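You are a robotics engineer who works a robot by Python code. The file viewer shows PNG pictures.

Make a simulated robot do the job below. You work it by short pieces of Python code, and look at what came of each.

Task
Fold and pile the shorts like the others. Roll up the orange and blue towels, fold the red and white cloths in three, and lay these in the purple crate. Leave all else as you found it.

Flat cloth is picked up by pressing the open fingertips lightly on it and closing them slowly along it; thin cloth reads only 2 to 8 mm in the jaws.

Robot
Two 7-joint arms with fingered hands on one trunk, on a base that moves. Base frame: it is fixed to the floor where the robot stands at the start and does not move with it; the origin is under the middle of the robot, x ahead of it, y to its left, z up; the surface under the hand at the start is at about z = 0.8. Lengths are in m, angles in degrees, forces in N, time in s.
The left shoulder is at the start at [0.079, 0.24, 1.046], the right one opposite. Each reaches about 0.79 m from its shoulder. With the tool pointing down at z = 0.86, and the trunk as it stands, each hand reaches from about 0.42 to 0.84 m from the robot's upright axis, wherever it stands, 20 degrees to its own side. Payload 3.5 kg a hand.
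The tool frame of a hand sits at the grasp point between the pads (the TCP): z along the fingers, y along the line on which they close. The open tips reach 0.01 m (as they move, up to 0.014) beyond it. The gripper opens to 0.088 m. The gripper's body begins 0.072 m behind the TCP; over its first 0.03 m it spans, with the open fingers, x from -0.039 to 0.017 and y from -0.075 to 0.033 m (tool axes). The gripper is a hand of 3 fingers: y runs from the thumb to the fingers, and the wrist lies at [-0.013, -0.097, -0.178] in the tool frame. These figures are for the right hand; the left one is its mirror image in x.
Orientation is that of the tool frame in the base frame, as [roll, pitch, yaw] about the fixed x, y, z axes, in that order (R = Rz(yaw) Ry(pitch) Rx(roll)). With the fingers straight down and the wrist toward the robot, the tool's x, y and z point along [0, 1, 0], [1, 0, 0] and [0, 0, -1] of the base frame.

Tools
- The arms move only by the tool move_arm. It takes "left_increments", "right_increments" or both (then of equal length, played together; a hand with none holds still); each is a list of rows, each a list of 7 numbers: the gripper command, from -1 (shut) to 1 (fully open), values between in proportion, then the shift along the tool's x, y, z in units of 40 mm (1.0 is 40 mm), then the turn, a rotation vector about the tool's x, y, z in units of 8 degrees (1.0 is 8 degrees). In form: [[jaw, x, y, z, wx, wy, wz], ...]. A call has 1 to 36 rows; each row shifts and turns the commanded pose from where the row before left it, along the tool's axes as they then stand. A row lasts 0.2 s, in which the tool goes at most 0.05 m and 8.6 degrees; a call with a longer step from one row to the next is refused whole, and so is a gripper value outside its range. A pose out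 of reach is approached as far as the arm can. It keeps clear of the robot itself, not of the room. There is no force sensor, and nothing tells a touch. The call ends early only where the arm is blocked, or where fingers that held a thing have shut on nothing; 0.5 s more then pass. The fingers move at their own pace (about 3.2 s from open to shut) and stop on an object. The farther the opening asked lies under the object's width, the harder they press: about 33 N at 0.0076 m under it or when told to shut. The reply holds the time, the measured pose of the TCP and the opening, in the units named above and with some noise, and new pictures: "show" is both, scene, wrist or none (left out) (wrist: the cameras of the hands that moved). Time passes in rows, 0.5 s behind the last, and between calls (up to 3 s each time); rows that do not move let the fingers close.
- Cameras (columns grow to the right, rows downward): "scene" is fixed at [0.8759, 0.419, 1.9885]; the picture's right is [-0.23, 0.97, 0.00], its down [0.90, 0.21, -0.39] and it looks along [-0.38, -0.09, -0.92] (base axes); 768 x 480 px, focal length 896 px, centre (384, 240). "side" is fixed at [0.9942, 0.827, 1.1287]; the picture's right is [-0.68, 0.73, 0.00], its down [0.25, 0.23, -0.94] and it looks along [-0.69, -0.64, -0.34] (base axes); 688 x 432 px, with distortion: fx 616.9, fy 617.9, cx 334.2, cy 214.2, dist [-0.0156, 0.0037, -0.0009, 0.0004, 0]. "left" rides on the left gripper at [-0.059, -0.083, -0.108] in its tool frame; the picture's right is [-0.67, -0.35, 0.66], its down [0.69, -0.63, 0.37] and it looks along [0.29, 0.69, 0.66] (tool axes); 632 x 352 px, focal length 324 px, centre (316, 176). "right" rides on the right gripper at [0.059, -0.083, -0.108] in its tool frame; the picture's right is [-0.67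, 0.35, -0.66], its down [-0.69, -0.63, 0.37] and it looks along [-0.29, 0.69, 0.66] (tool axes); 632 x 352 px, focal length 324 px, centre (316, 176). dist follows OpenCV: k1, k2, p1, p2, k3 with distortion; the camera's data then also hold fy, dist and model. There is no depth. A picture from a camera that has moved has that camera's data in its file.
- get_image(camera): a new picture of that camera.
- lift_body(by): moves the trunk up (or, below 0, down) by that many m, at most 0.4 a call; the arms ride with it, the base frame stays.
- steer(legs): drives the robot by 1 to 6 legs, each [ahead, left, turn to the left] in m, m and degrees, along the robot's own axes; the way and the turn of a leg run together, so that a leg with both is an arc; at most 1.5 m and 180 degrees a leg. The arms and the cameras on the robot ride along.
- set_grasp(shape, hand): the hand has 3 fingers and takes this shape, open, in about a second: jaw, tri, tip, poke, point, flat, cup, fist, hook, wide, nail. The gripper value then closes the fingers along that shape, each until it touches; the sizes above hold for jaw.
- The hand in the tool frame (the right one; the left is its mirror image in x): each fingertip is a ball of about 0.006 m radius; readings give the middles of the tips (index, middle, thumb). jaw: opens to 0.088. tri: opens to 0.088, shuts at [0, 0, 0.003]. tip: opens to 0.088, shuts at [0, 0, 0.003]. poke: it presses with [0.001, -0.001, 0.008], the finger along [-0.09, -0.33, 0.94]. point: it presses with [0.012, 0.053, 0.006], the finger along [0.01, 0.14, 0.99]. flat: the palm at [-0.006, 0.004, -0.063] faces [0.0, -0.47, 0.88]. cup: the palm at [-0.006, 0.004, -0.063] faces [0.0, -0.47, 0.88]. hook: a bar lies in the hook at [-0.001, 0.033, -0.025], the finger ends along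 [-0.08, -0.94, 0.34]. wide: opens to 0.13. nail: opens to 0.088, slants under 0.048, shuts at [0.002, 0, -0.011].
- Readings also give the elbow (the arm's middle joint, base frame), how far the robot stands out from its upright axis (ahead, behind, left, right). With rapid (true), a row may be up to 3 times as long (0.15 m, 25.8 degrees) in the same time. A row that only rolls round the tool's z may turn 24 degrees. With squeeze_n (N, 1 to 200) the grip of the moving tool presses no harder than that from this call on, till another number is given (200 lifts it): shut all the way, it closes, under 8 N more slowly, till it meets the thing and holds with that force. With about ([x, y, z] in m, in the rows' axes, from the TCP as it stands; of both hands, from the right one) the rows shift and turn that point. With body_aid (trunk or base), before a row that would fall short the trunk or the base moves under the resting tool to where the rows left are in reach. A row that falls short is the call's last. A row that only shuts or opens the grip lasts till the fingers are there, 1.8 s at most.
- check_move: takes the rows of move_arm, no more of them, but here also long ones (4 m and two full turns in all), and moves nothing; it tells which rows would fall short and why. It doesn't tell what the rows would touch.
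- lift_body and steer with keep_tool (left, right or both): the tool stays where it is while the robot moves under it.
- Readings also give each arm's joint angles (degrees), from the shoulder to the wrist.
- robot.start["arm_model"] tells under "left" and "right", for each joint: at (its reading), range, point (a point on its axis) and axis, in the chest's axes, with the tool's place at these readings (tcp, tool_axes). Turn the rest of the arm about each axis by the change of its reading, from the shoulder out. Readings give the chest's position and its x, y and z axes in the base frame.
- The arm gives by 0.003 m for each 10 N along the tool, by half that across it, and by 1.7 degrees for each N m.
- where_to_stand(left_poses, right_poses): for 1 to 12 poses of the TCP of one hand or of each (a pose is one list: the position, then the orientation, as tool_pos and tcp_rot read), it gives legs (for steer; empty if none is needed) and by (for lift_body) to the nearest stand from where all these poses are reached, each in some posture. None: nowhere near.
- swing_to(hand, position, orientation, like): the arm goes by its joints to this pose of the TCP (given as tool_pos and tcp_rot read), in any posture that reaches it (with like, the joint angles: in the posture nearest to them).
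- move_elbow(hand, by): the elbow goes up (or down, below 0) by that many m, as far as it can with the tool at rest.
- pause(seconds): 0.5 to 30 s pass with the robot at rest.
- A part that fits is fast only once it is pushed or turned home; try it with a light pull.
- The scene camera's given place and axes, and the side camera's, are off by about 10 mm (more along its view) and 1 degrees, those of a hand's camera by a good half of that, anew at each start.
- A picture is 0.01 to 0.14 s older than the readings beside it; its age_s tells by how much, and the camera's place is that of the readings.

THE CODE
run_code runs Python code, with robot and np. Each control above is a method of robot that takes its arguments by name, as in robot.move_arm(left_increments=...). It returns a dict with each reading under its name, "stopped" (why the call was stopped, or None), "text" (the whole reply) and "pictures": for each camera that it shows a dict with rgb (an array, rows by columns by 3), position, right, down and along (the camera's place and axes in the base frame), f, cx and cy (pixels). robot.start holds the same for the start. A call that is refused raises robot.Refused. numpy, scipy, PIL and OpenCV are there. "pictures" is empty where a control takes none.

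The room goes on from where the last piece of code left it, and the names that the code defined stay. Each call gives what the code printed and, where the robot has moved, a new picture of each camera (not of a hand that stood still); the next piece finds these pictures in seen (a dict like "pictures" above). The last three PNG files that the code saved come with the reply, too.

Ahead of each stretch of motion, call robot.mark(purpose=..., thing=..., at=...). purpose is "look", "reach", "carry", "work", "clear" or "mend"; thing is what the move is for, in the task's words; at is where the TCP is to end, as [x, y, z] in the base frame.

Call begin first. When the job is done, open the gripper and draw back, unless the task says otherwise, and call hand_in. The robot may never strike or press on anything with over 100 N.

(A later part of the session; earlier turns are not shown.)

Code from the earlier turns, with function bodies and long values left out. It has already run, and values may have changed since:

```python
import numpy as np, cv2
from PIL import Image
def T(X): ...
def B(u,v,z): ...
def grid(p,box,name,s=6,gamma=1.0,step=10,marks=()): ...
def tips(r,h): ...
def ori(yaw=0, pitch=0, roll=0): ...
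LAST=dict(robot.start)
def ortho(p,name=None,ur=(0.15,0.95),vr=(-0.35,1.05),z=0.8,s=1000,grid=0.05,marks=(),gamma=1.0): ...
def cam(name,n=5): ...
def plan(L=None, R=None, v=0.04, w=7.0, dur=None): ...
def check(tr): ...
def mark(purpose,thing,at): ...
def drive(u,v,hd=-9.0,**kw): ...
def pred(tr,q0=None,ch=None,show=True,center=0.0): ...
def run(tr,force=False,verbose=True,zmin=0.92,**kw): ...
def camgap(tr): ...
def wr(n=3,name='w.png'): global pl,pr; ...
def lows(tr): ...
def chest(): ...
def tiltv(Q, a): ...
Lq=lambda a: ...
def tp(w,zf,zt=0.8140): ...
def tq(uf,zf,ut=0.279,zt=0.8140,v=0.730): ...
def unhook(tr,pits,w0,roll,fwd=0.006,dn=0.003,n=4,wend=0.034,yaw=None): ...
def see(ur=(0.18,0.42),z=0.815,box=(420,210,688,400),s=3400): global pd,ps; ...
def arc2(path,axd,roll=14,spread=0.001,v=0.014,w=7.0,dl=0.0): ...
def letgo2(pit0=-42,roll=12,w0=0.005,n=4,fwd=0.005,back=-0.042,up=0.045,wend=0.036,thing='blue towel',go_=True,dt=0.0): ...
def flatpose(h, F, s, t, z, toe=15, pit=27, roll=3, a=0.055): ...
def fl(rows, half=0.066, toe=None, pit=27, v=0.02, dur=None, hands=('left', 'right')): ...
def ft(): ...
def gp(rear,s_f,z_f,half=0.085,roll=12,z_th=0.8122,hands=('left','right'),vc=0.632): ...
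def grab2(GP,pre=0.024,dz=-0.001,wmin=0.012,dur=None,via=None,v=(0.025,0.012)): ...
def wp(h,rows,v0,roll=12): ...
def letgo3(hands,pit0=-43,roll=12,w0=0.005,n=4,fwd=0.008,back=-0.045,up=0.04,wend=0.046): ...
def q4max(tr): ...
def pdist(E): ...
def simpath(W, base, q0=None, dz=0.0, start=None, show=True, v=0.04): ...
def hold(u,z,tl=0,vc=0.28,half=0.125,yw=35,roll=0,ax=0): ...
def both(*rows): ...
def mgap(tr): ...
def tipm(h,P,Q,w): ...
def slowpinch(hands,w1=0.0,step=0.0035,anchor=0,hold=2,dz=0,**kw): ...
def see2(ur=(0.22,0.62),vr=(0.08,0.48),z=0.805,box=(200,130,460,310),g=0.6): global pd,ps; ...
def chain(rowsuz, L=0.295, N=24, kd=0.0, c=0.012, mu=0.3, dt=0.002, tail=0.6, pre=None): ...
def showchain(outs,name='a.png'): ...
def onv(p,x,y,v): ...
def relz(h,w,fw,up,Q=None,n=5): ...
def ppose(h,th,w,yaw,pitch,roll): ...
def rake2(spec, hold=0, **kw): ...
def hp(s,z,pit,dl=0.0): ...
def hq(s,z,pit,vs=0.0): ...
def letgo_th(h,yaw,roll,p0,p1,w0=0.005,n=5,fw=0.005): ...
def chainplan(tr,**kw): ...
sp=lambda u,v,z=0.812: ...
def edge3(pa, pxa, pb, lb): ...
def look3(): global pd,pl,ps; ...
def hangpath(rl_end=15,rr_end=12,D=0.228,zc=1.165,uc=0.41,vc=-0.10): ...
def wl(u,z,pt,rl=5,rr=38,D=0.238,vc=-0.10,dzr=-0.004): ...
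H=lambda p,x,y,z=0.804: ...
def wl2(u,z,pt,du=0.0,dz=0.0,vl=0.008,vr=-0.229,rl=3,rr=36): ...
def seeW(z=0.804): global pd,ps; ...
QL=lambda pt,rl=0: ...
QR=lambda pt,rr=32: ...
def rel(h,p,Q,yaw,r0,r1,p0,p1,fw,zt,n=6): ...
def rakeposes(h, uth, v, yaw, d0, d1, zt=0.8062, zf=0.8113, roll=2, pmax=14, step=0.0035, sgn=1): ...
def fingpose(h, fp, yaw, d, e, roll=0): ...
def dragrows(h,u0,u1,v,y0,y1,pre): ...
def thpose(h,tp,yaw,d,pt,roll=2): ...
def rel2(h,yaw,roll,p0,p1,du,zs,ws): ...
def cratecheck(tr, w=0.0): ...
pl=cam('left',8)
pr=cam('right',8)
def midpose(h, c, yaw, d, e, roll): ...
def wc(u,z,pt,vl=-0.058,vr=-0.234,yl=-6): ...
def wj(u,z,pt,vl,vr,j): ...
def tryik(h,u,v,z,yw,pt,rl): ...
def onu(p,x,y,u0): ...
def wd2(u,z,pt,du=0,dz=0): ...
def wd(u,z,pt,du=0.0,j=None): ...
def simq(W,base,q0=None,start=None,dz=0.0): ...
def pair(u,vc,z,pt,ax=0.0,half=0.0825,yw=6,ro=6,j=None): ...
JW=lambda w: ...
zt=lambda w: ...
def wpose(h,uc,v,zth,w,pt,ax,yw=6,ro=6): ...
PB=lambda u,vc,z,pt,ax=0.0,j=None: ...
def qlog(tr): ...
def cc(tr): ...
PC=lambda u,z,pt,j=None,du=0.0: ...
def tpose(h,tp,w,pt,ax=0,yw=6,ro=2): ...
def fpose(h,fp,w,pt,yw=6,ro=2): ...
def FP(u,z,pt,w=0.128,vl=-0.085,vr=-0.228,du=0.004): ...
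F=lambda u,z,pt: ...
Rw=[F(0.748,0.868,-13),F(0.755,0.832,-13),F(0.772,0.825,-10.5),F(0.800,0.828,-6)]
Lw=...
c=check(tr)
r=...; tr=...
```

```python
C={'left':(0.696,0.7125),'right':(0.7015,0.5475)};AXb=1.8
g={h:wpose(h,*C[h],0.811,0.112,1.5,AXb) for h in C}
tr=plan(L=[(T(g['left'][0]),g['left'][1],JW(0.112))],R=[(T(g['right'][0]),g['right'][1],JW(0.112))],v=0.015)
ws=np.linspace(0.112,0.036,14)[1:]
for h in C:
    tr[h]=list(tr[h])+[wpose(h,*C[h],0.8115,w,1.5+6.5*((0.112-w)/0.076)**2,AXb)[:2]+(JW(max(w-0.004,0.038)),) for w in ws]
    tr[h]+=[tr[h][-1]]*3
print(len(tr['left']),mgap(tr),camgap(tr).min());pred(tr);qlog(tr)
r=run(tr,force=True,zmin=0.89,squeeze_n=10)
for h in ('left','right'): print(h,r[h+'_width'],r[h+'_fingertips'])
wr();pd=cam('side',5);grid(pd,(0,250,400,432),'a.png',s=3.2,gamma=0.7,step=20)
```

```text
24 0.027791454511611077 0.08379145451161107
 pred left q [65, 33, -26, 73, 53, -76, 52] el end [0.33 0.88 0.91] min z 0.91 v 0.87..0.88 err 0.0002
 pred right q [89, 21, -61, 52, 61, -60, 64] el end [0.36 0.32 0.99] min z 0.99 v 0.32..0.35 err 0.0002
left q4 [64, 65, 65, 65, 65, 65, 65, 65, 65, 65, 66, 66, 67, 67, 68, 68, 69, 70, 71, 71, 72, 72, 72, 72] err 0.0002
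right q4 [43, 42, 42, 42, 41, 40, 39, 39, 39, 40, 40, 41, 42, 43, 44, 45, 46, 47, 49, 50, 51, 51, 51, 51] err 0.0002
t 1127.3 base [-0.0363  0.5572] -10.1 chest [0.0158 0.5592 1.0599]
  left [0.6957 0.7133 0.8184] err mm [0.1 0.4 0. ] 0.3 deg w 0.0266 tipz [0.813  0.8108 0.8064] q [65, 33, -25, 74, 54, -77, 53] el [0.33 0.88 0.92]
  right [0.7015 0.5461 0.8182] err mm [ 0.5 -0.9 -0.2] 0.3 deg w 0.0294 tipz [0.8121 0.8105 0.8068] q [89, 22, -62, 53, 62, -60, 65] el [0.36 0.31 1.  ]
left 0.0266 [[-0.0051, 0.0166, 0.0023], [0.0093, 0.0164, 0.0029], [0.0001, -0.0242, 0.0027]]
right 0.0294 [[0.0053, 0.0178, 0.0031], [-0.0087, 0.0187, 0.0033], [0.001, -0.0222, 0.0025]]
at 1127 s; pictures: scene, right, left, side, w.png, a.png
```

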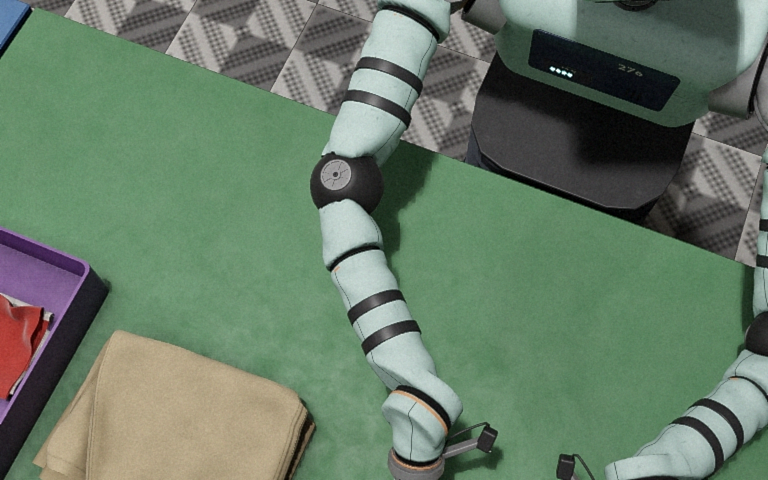

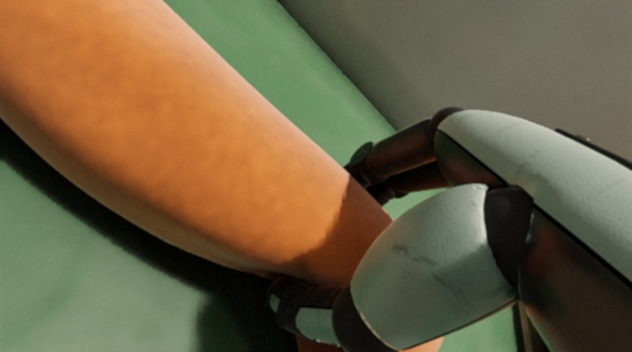

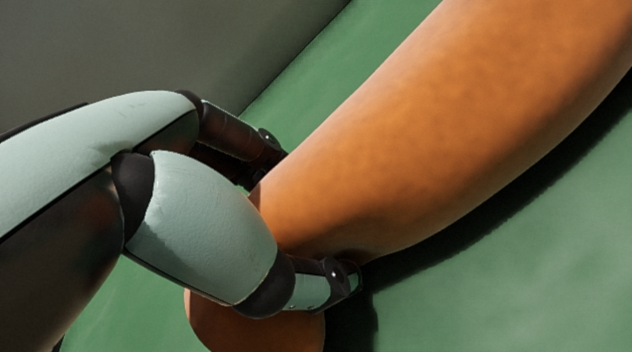

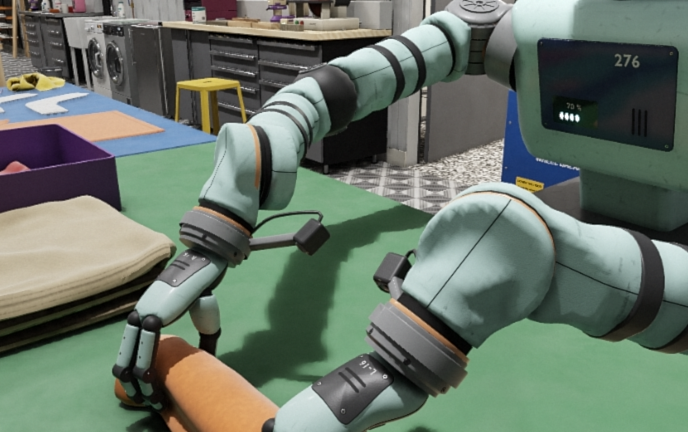

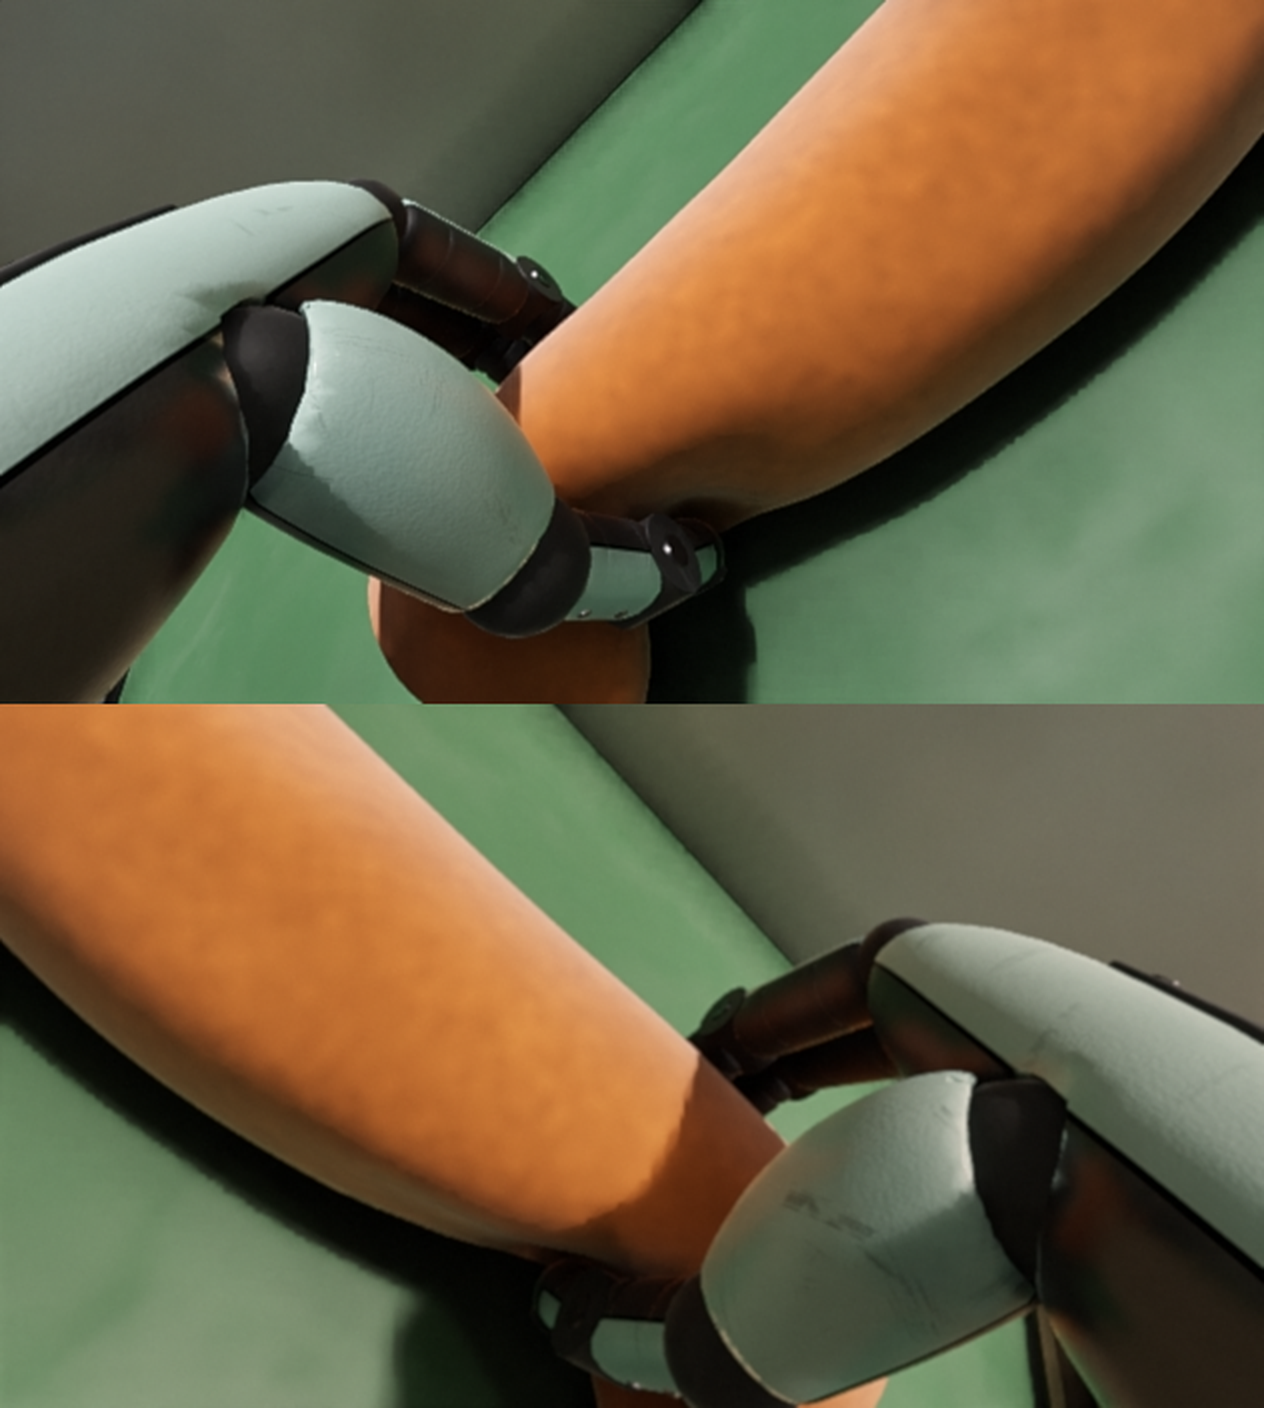

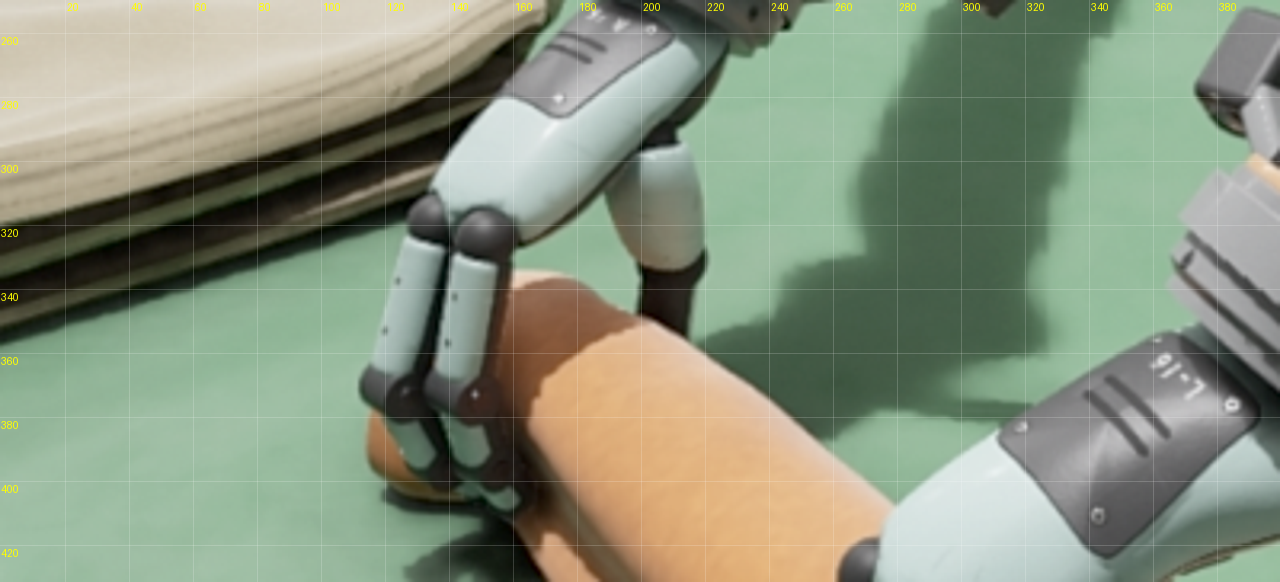

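```python
mark('carry','orange towel',(0.77,-0.146,0.84))
tr=plan(**both(pair(0.698,0.63,0.855,10,1.8),pair(0.68,0.60,0.935,14,1.5,0.083,6,4),PB(0.645,0.48,1.0,18,1.0)),v=[0.012,0.018,0.022])
print(len(tr['left']),mgap(tr),camgap(tr).min());pred(tr)
r=run(tr,force=True,zmin=0.89)
wr();pd=cam('side',6);grid(pd,(60,30,400,300),'a.png',s=3.8,gamma=0.7,step=20)
```

```text
17 0.019400771506564257 0.07540077150656425
 pred left q [83, 22, -29, 86, 53, -108, 79] el end [0.37 0.8  0.98] min z 0.92 v 0.80..0.89 err 0.0003
 pred right q [89, 57, -52, 94, 72, -78, 74] el end [0.32 0.15 1.07] min z 1.00 v 0.15..0.32 err 0.0002
t 1131.8 base [-0.0363  0.5571] -10.1 chest [0.0154 0.5579 1.0608]
  left [0.6442 0.563  1.    ] err mm [0.6 0.1 0. ] 0.4 deg w 0.0269 tipz [0.9963 0.996  0.9849] q [83, 22, -29, 87, 54, -109, 80] el [0.37 0.8  0.98]
  right [0.6468 0.396  1.0001] err mm [ 0.3 -1.   0.1] 0.3 deg w 0.0259 tipz [0.996  0.9963 0.9858] q [89, 57, -52, 95, 73, -79, 73] el [0.32 0.15 1.07]
at 1132 s; pictures: scene, right, left, side, w.png, a.png
```

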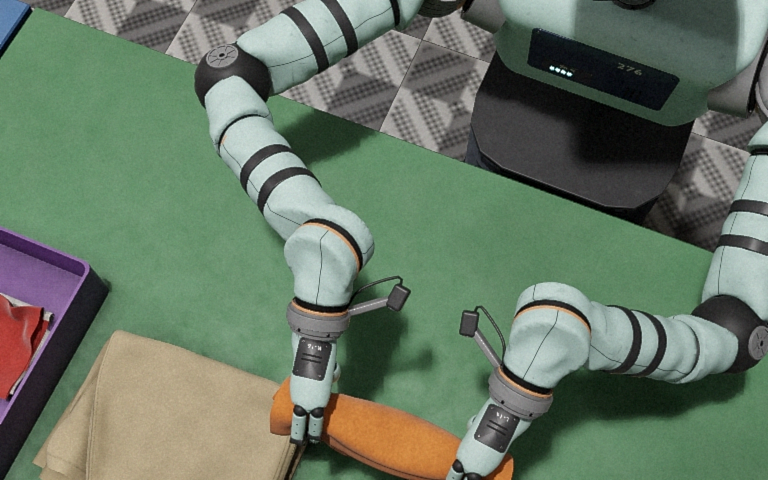

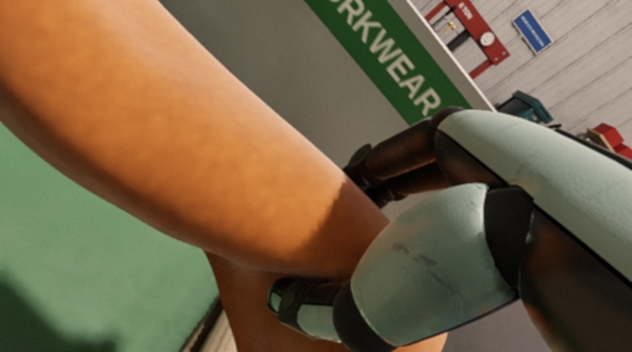

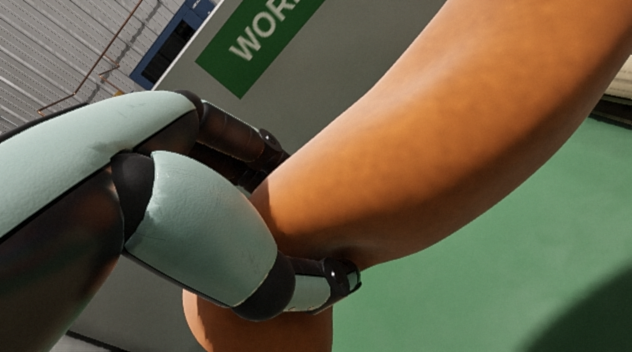

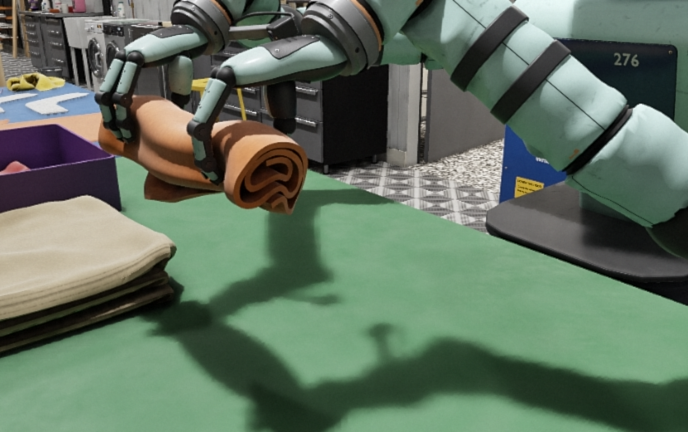

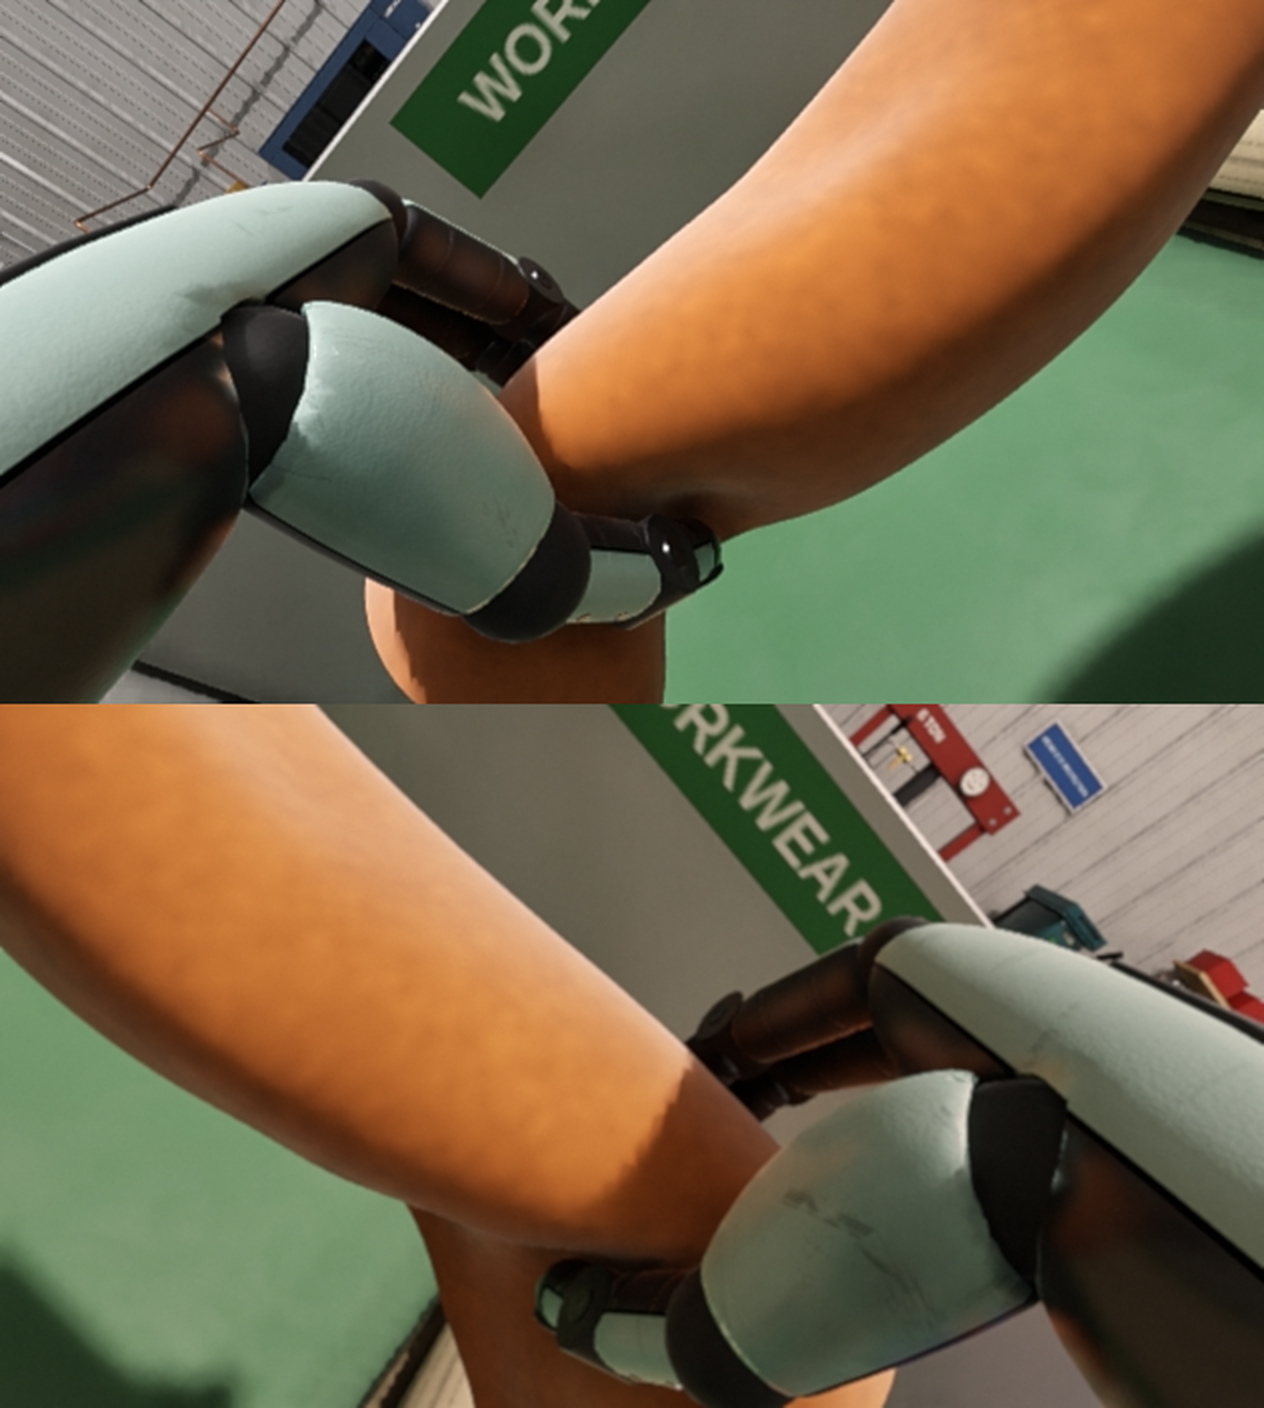

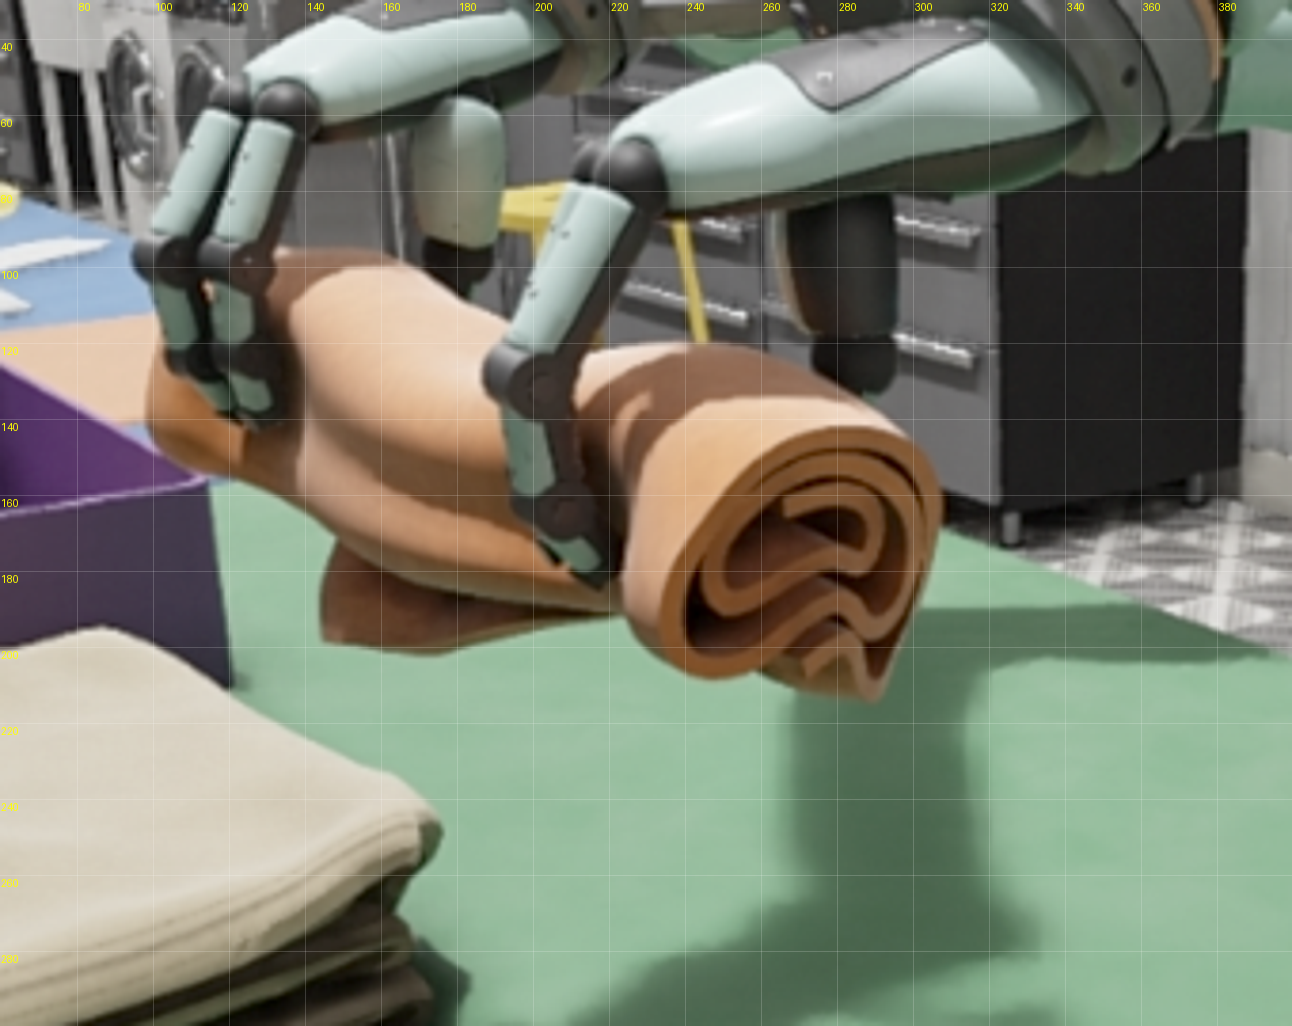

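```python
for nm,x,y,v in (('tailR',144,198,0.343),('tailmid',173,202,0.40),('bottomL',291,214,0.617),('bottomL2',248,208,0.617),('top',280,141,0.617),('rear',308,163,0.617),('front',234,192,0.617)): print(nm,onv(pd,x,y,v))
r=drive(-0.022,-0.046,-10.8)
wr();pd=cam('side',5);grid(pd,(0,0,200,220),'a.png',s=5,gamma=0.7,step=20)
```

```text
tailR [0.633  0.343  0.9212]
tailmid [0.6249 0.4    0.9297]
bottomL [0.6289 0.617  0.9778]
bottomL2 [0.6642 0.617  0.9904]
top [0.6358 0.617  1.0327]
rear [0.6125 0.617  1.013 ]
front [0.6741 0.617  1.004 ]
t 1135.6 base [-0.0213 -0.0365] -11.5 chest [ 0.0287 -0.0387  1.0608]
  left [ 0.6568 -0.049   0.9996] err mm [0. 0. 0.] 0.0 deg w 0.0269 tipz [0.9959 0.9957 0.9844] q [83, 22, -29, 87, 53, -109, 80] el [0.39 0.19 0.98]
  right [ 0.6559 -0.217   0.9999] err mm [0. 0. 0.] 0.0 deg w 0.0259 tipz [0.9958 0.9961 0.9856] q [89, 57, -52, 95, 72, -79, 73] el [ 0.32 -0.45  1.07]
at 1136 s; pictures: scene, right, left, side, w.png, a.png
```

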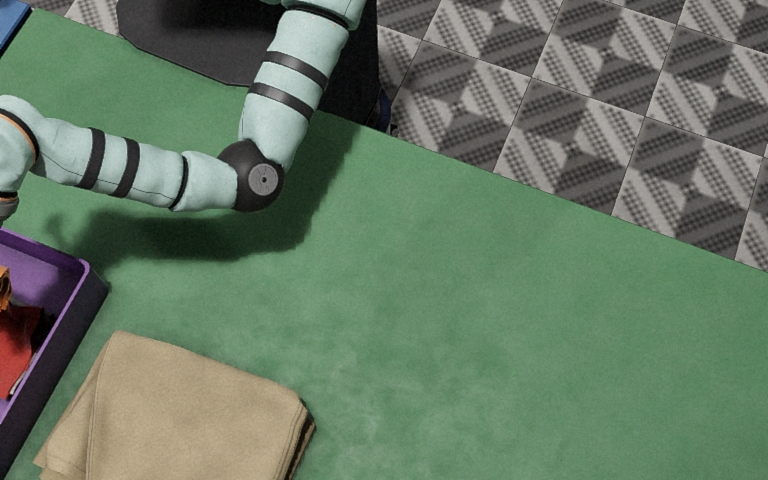

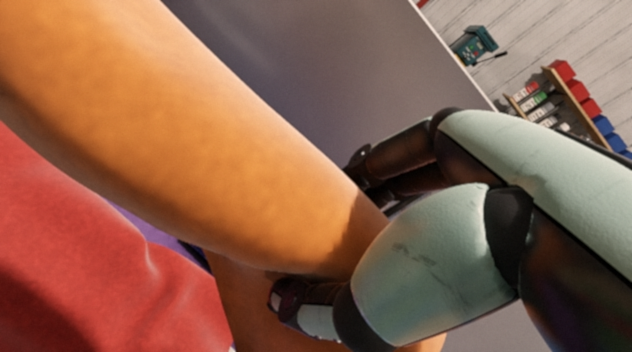

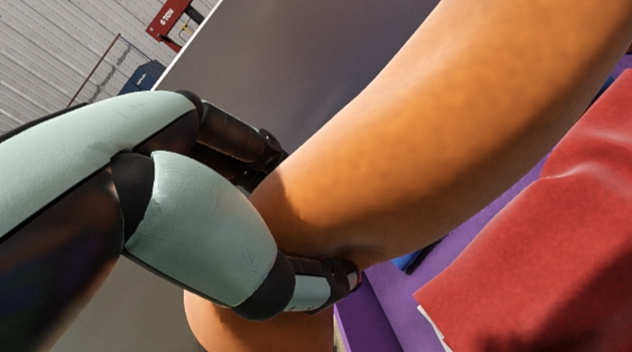

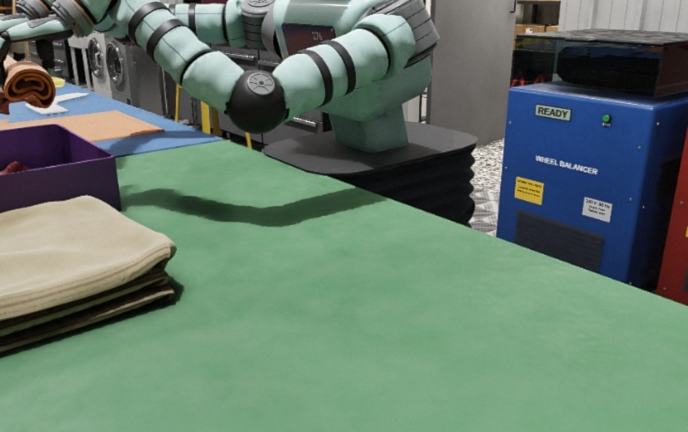

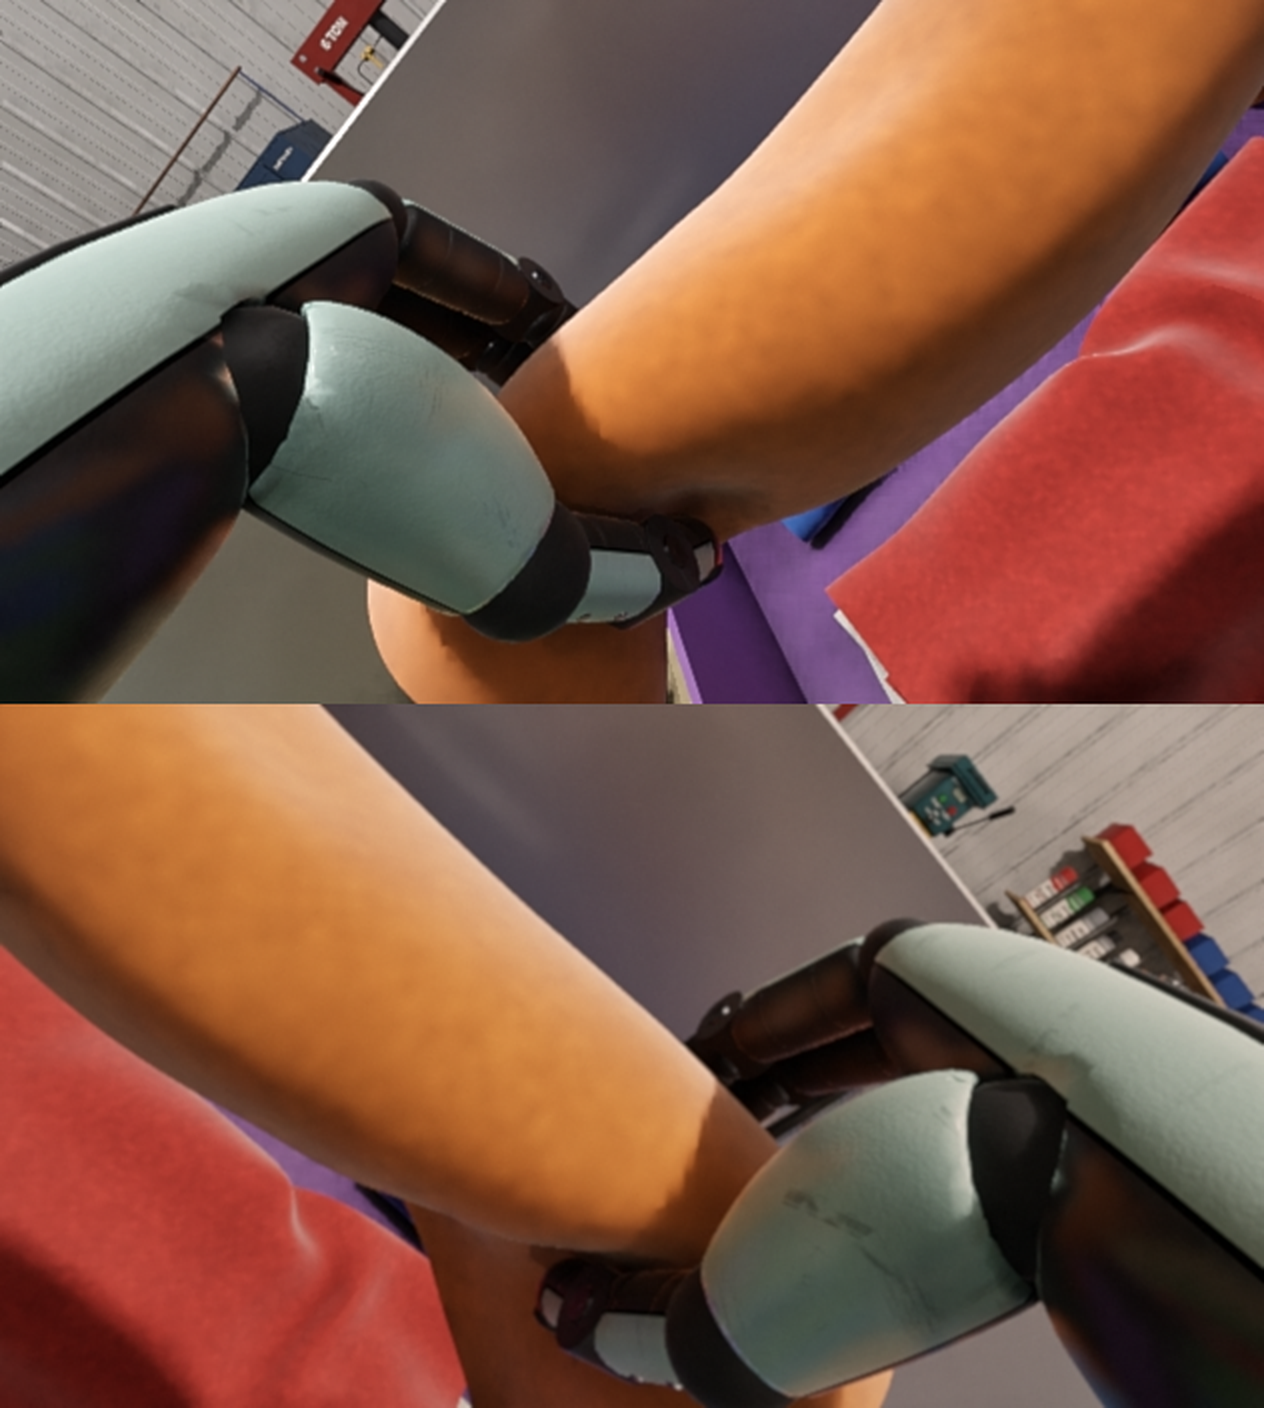

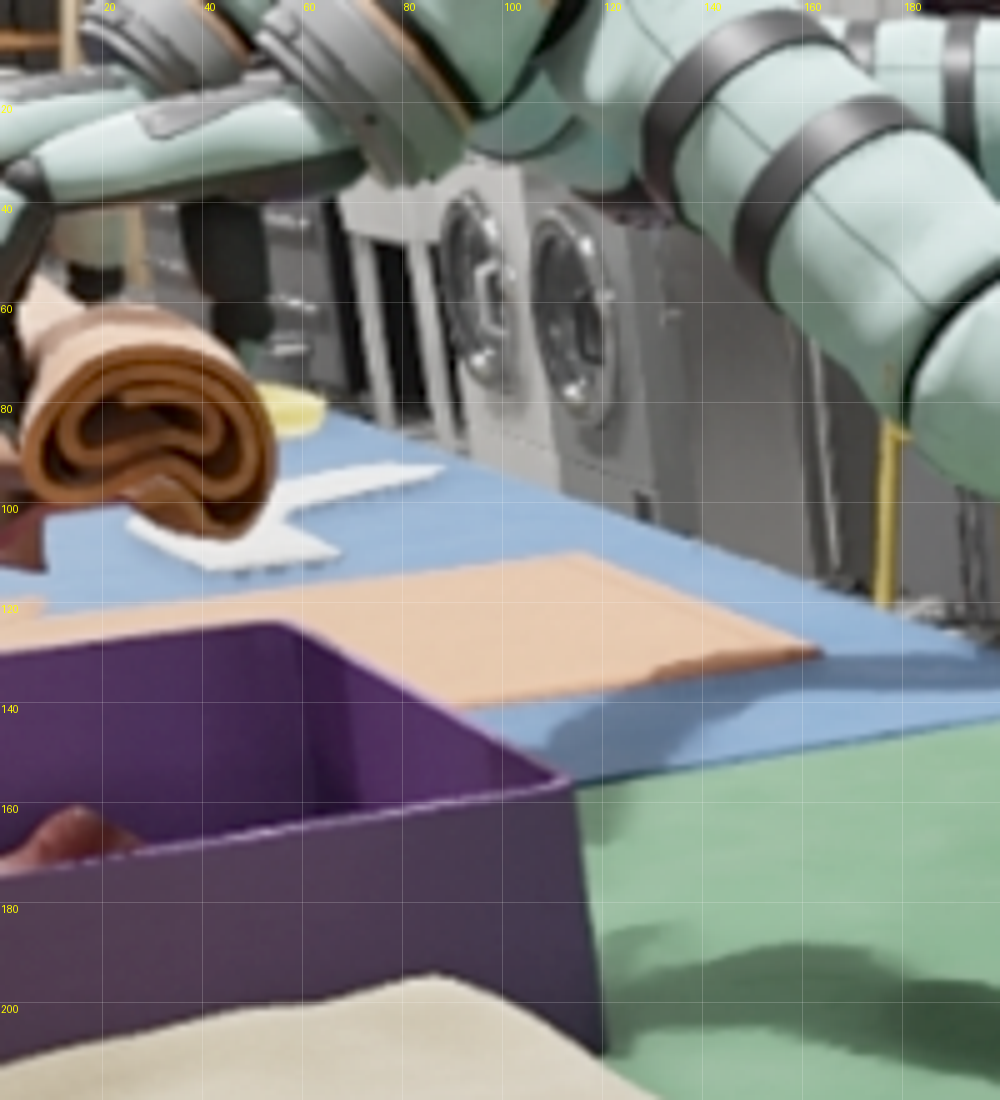

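```python
PC=lambda u,z,pt,j=None,du=0.0:pair(u,-0.147,z,pt,du,0.083,6,2,j)
tr=plan(**both(PC(0.755,0.98,26),PC(0.806,0.942,32),PC(0.802,0.921,31),PC(0.779,0.897,24),PC(0.756,0.873,16),PC(0.747,0.852,12)),v=[0.022,0.016,0.009,0.009,0.009,0.007])
print(len(tr['left']),mgap(tr),camgap(tr).min(),cc(tr),lows(tr));qlog(tr);c=check(tr);print(c)
if 'fall short' not in c:
    mark('carry','orange towel',(0.747,-0.147,0.852))
    r=run(tr,force=True,zmin=0.9)
    wr();ps=cam('scene',5);grid(ps,(0,300,120,480),'a.png',s=6,gamma=0.55,step=20)
```

```text
24 0.017412857088836466 0.07341285708883646 {'left': (np.float64(0.0472), ('left', 23, 12)), 'right': (np.float64(0.0453), ('right', 23, 12))} {'left': np.float64(0.8416), 'right': np.float64(0.8416)}
left q4 [85, 81, 76, 70, 63, 58, 52, 46, 39, 37, 37, 37, 38, 40, 42, 43, 44, 45, 45, 45, 45, 44, 44, 43] err 0.0003
right q4 [92, 89, 84, 78, 72, 67, 62, 56, 51, 49, 49, 49, 50, 51, 53, 54, 55, 56, 57, 57, 56, 56, 55, 55] err 0.0003
every row is in reach
t 1141.4 base [-0.0213 -0.0365] -11.5 chest [ 0.0291 -0.0382  1.0609]
  left [ 0.7467 -0.064   0.8522] err mm [-0.3 -0.   0.2] 0.4 deg w 0.0262 tipz [0.847  0.8466 0.8392] q [86, 14, -38, 46, 40, -69, 62] el [0.38 0.14 0.98]
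  right [ 0.7468 -0.2305  0.8516] err mm [-0.2 -0.5 -0.4] 0.2 deg w 0.0259 tipz [0.846  0.8462 0.8392] q [84, 39, -55, 58, 66, -55, 47] el [ 0.35 -0.38  1.  ]
at 1141 s; pictures: scene, right, left, side, w.png, a.png
```

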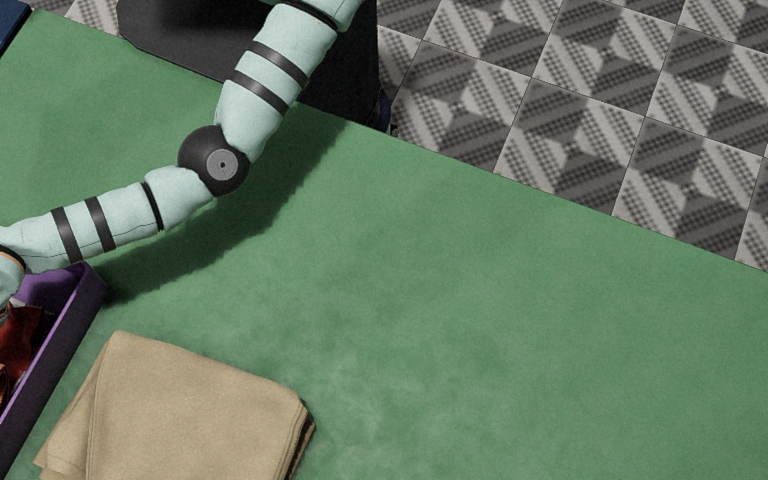

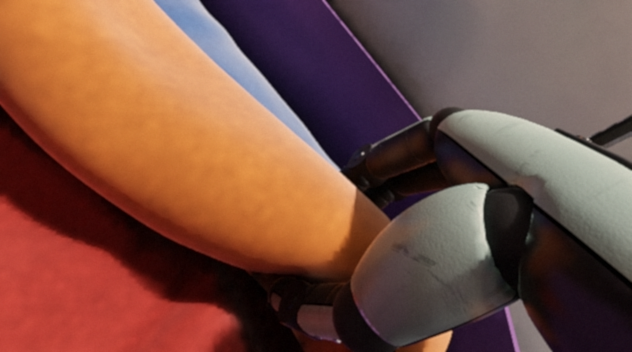

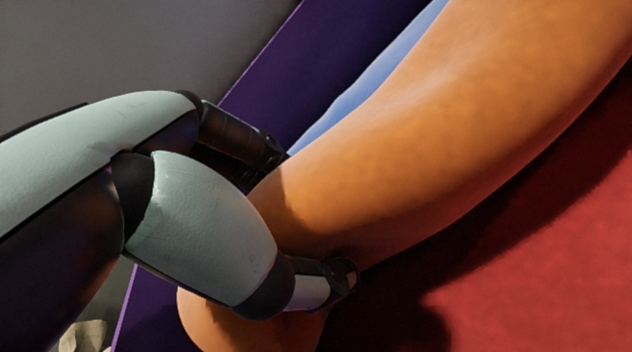

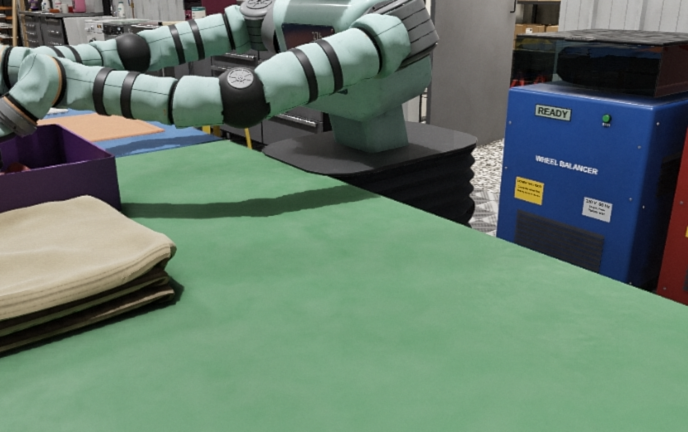

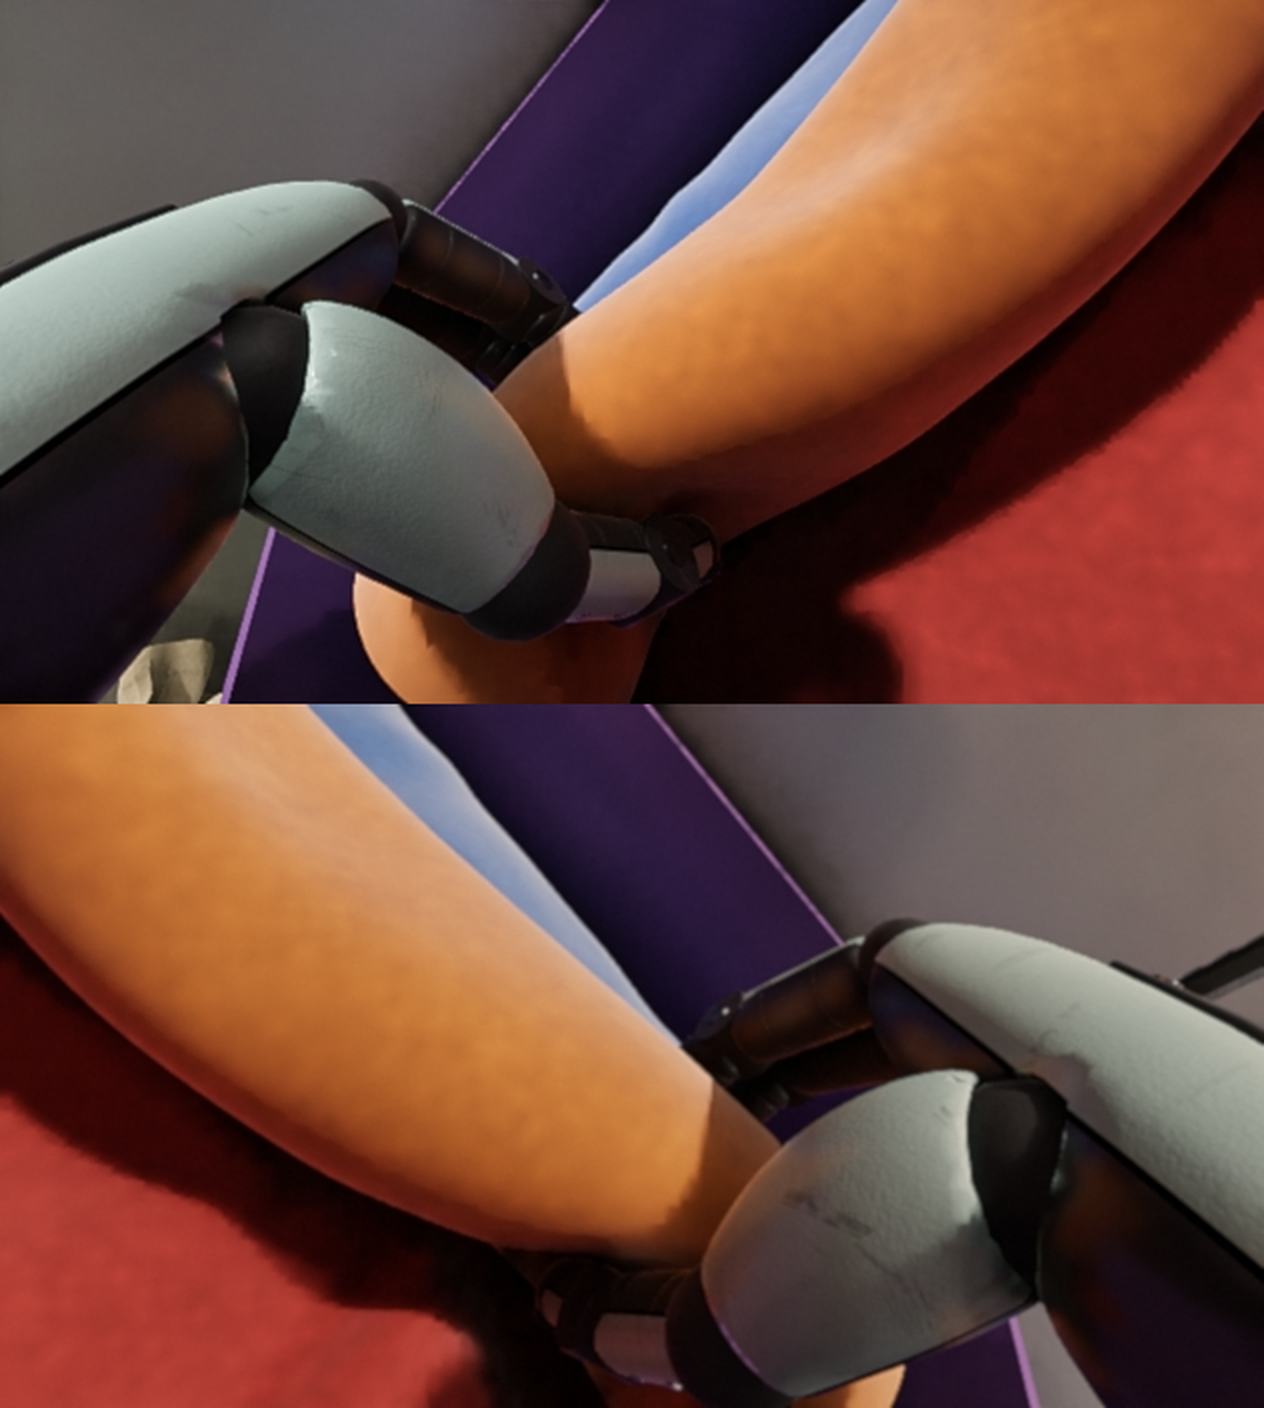

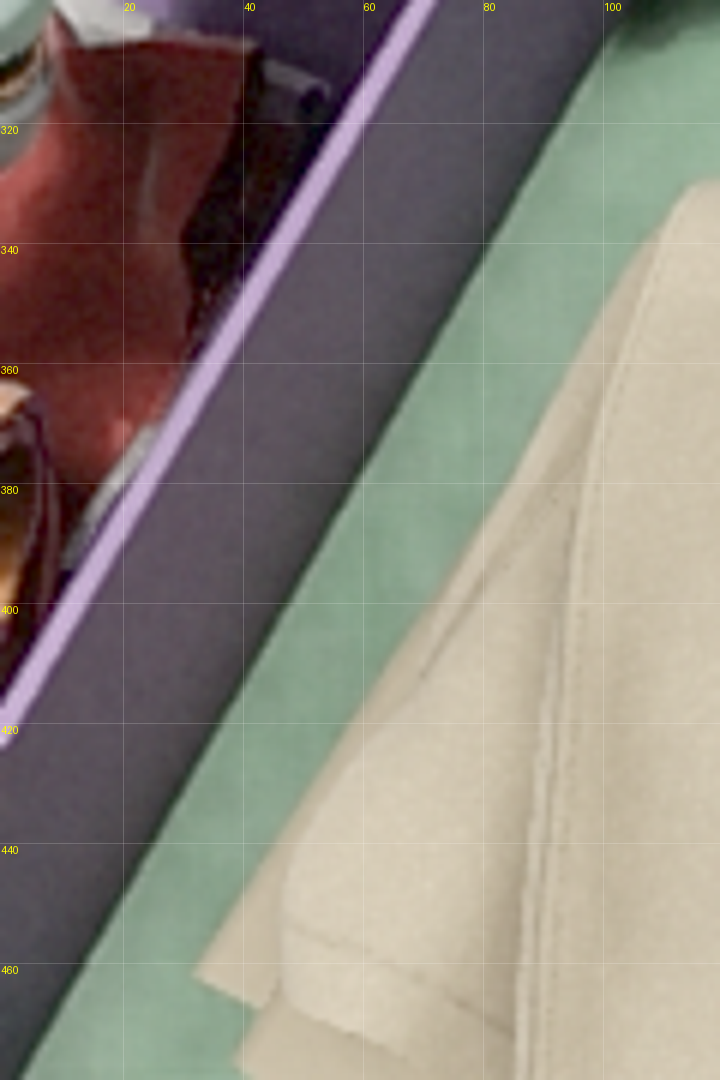

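```python
tr={}
for h,i in (('left',0),('right',1)):
    x=[]
    for k in range(1,8):
        f=k/7;wp=PC(0.747+0.007*f,0.852+0.005*f,12+1*f)[i];x.append((B(*wp[0]),wp[1],JW(0.08)))
    tr[h]=x
tr=chainplan(tr,**both(PC(0.753,0.885,11,JW(0.092)),PC(0.735,0.935,6,JW(0.092)),pair(0.675,-0.1425,0.975,-4,0,0.1,6,6,JW(0.092))),v=[0.009,0.016,0.02])
print(len(tr['left']),mgap(tr),camgap(tr).min(),cc(tr),lows(tr));qlog(tr)
mark('clear','orange towel',(0.675,-0.1425,0.975))
r=run({h:x[:7] for h,x in tr.items()},force=True,zmin=0.9)
if min(r['left_width'],r['right_width'])>0.06:
    r=run({h:x[7:] for h,x in tr.items()},force=True,zmin=0.9)
wr()
a=ortho(pl,None,(0.58,0.92),(-0.32,0.02),0.84,2200,0.02,gamma=0.6);b=ortho(pr,None,(0.58,0.92),(-0.32,0.02),0.84,2200,0.02,gamma=0.6)
Image.fromarray(np.concatenate([np.array(a),np.array(b)],1)).save('a.png')
ps=cam('scene',5);grid(ps,(0,280,120,480),'b.png',s=5.5,gamma=0.55,step=20)
```

```text
19 0.015361077138028461 0.07136107713802847 {'left': (np.float64(0.0474), ('left', 0, 12)), 'right': (np.float64(0.0455), ('right', 0, 12))} {'left': np.float64(0.8423), 'right': np.float64(0.8423)}
left q4 [43, 43, 42, 42, 42, 41, 41, 41, 41, 40, 40, 40, 41, 42, 44, 49, 54, 58, 60] err 0.0003
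right q4 [55, 55, 55, 54, 54, 54, 53, 53, 53, 53, 53, 53, 53, 54, 56, 59, 62, 64, 65] err 0.0003
t 1143.3 base [-0.0213 -0.0365] -11.5 chest [ 0.0291 -0.0381  1.0609]
  left [ 0.7536 -0.0641  0.8576] err mm [-0.4 -0.1  0.6] 0.2 deg w 0.0803 tipz [0.8587 0.8581 0.8389] q [87, 13, -38, 43, 40, -67, 60] el [0.38 0.14 0.99]
  right [ 0.7536 -0.2301  0.8573] err mm [-0.4 -0.1  0.3] 0.3 deg w 0.079 tipz [0.8585 0.8588 0.8387] q [85, 38, -55, 56, 66, -54, 46] el [ 0.35 -0.38  1.01]
t 1146.1 base [-0.0213 -0.0365] -11.5 chest [ 0.0291 -0.0381  1.0608]
  left [ 0.6748 -0.0419  0.9757] err mm [-0.2  0.6  0.7] 0.1 deg w 0.0922 tipz [0.9658 0.9636 0.9735] q [92, 18, -23, 61, 70, -114, 74] el [0.4  0.16 1.02]
  right [ 0.674  -0.2428  0.975 ] err mm [-1.  -0.3  0. ] 0.2 deg w 0.0886 tipz [0.9632 0.9622 0.9727] q [94, 48, -49, 67, 98, -92, 57] el [ 0.35 -0.41  1.07]
at 1146 s; pictures: scene, right, left, side, w.png, a.png, b.png
```

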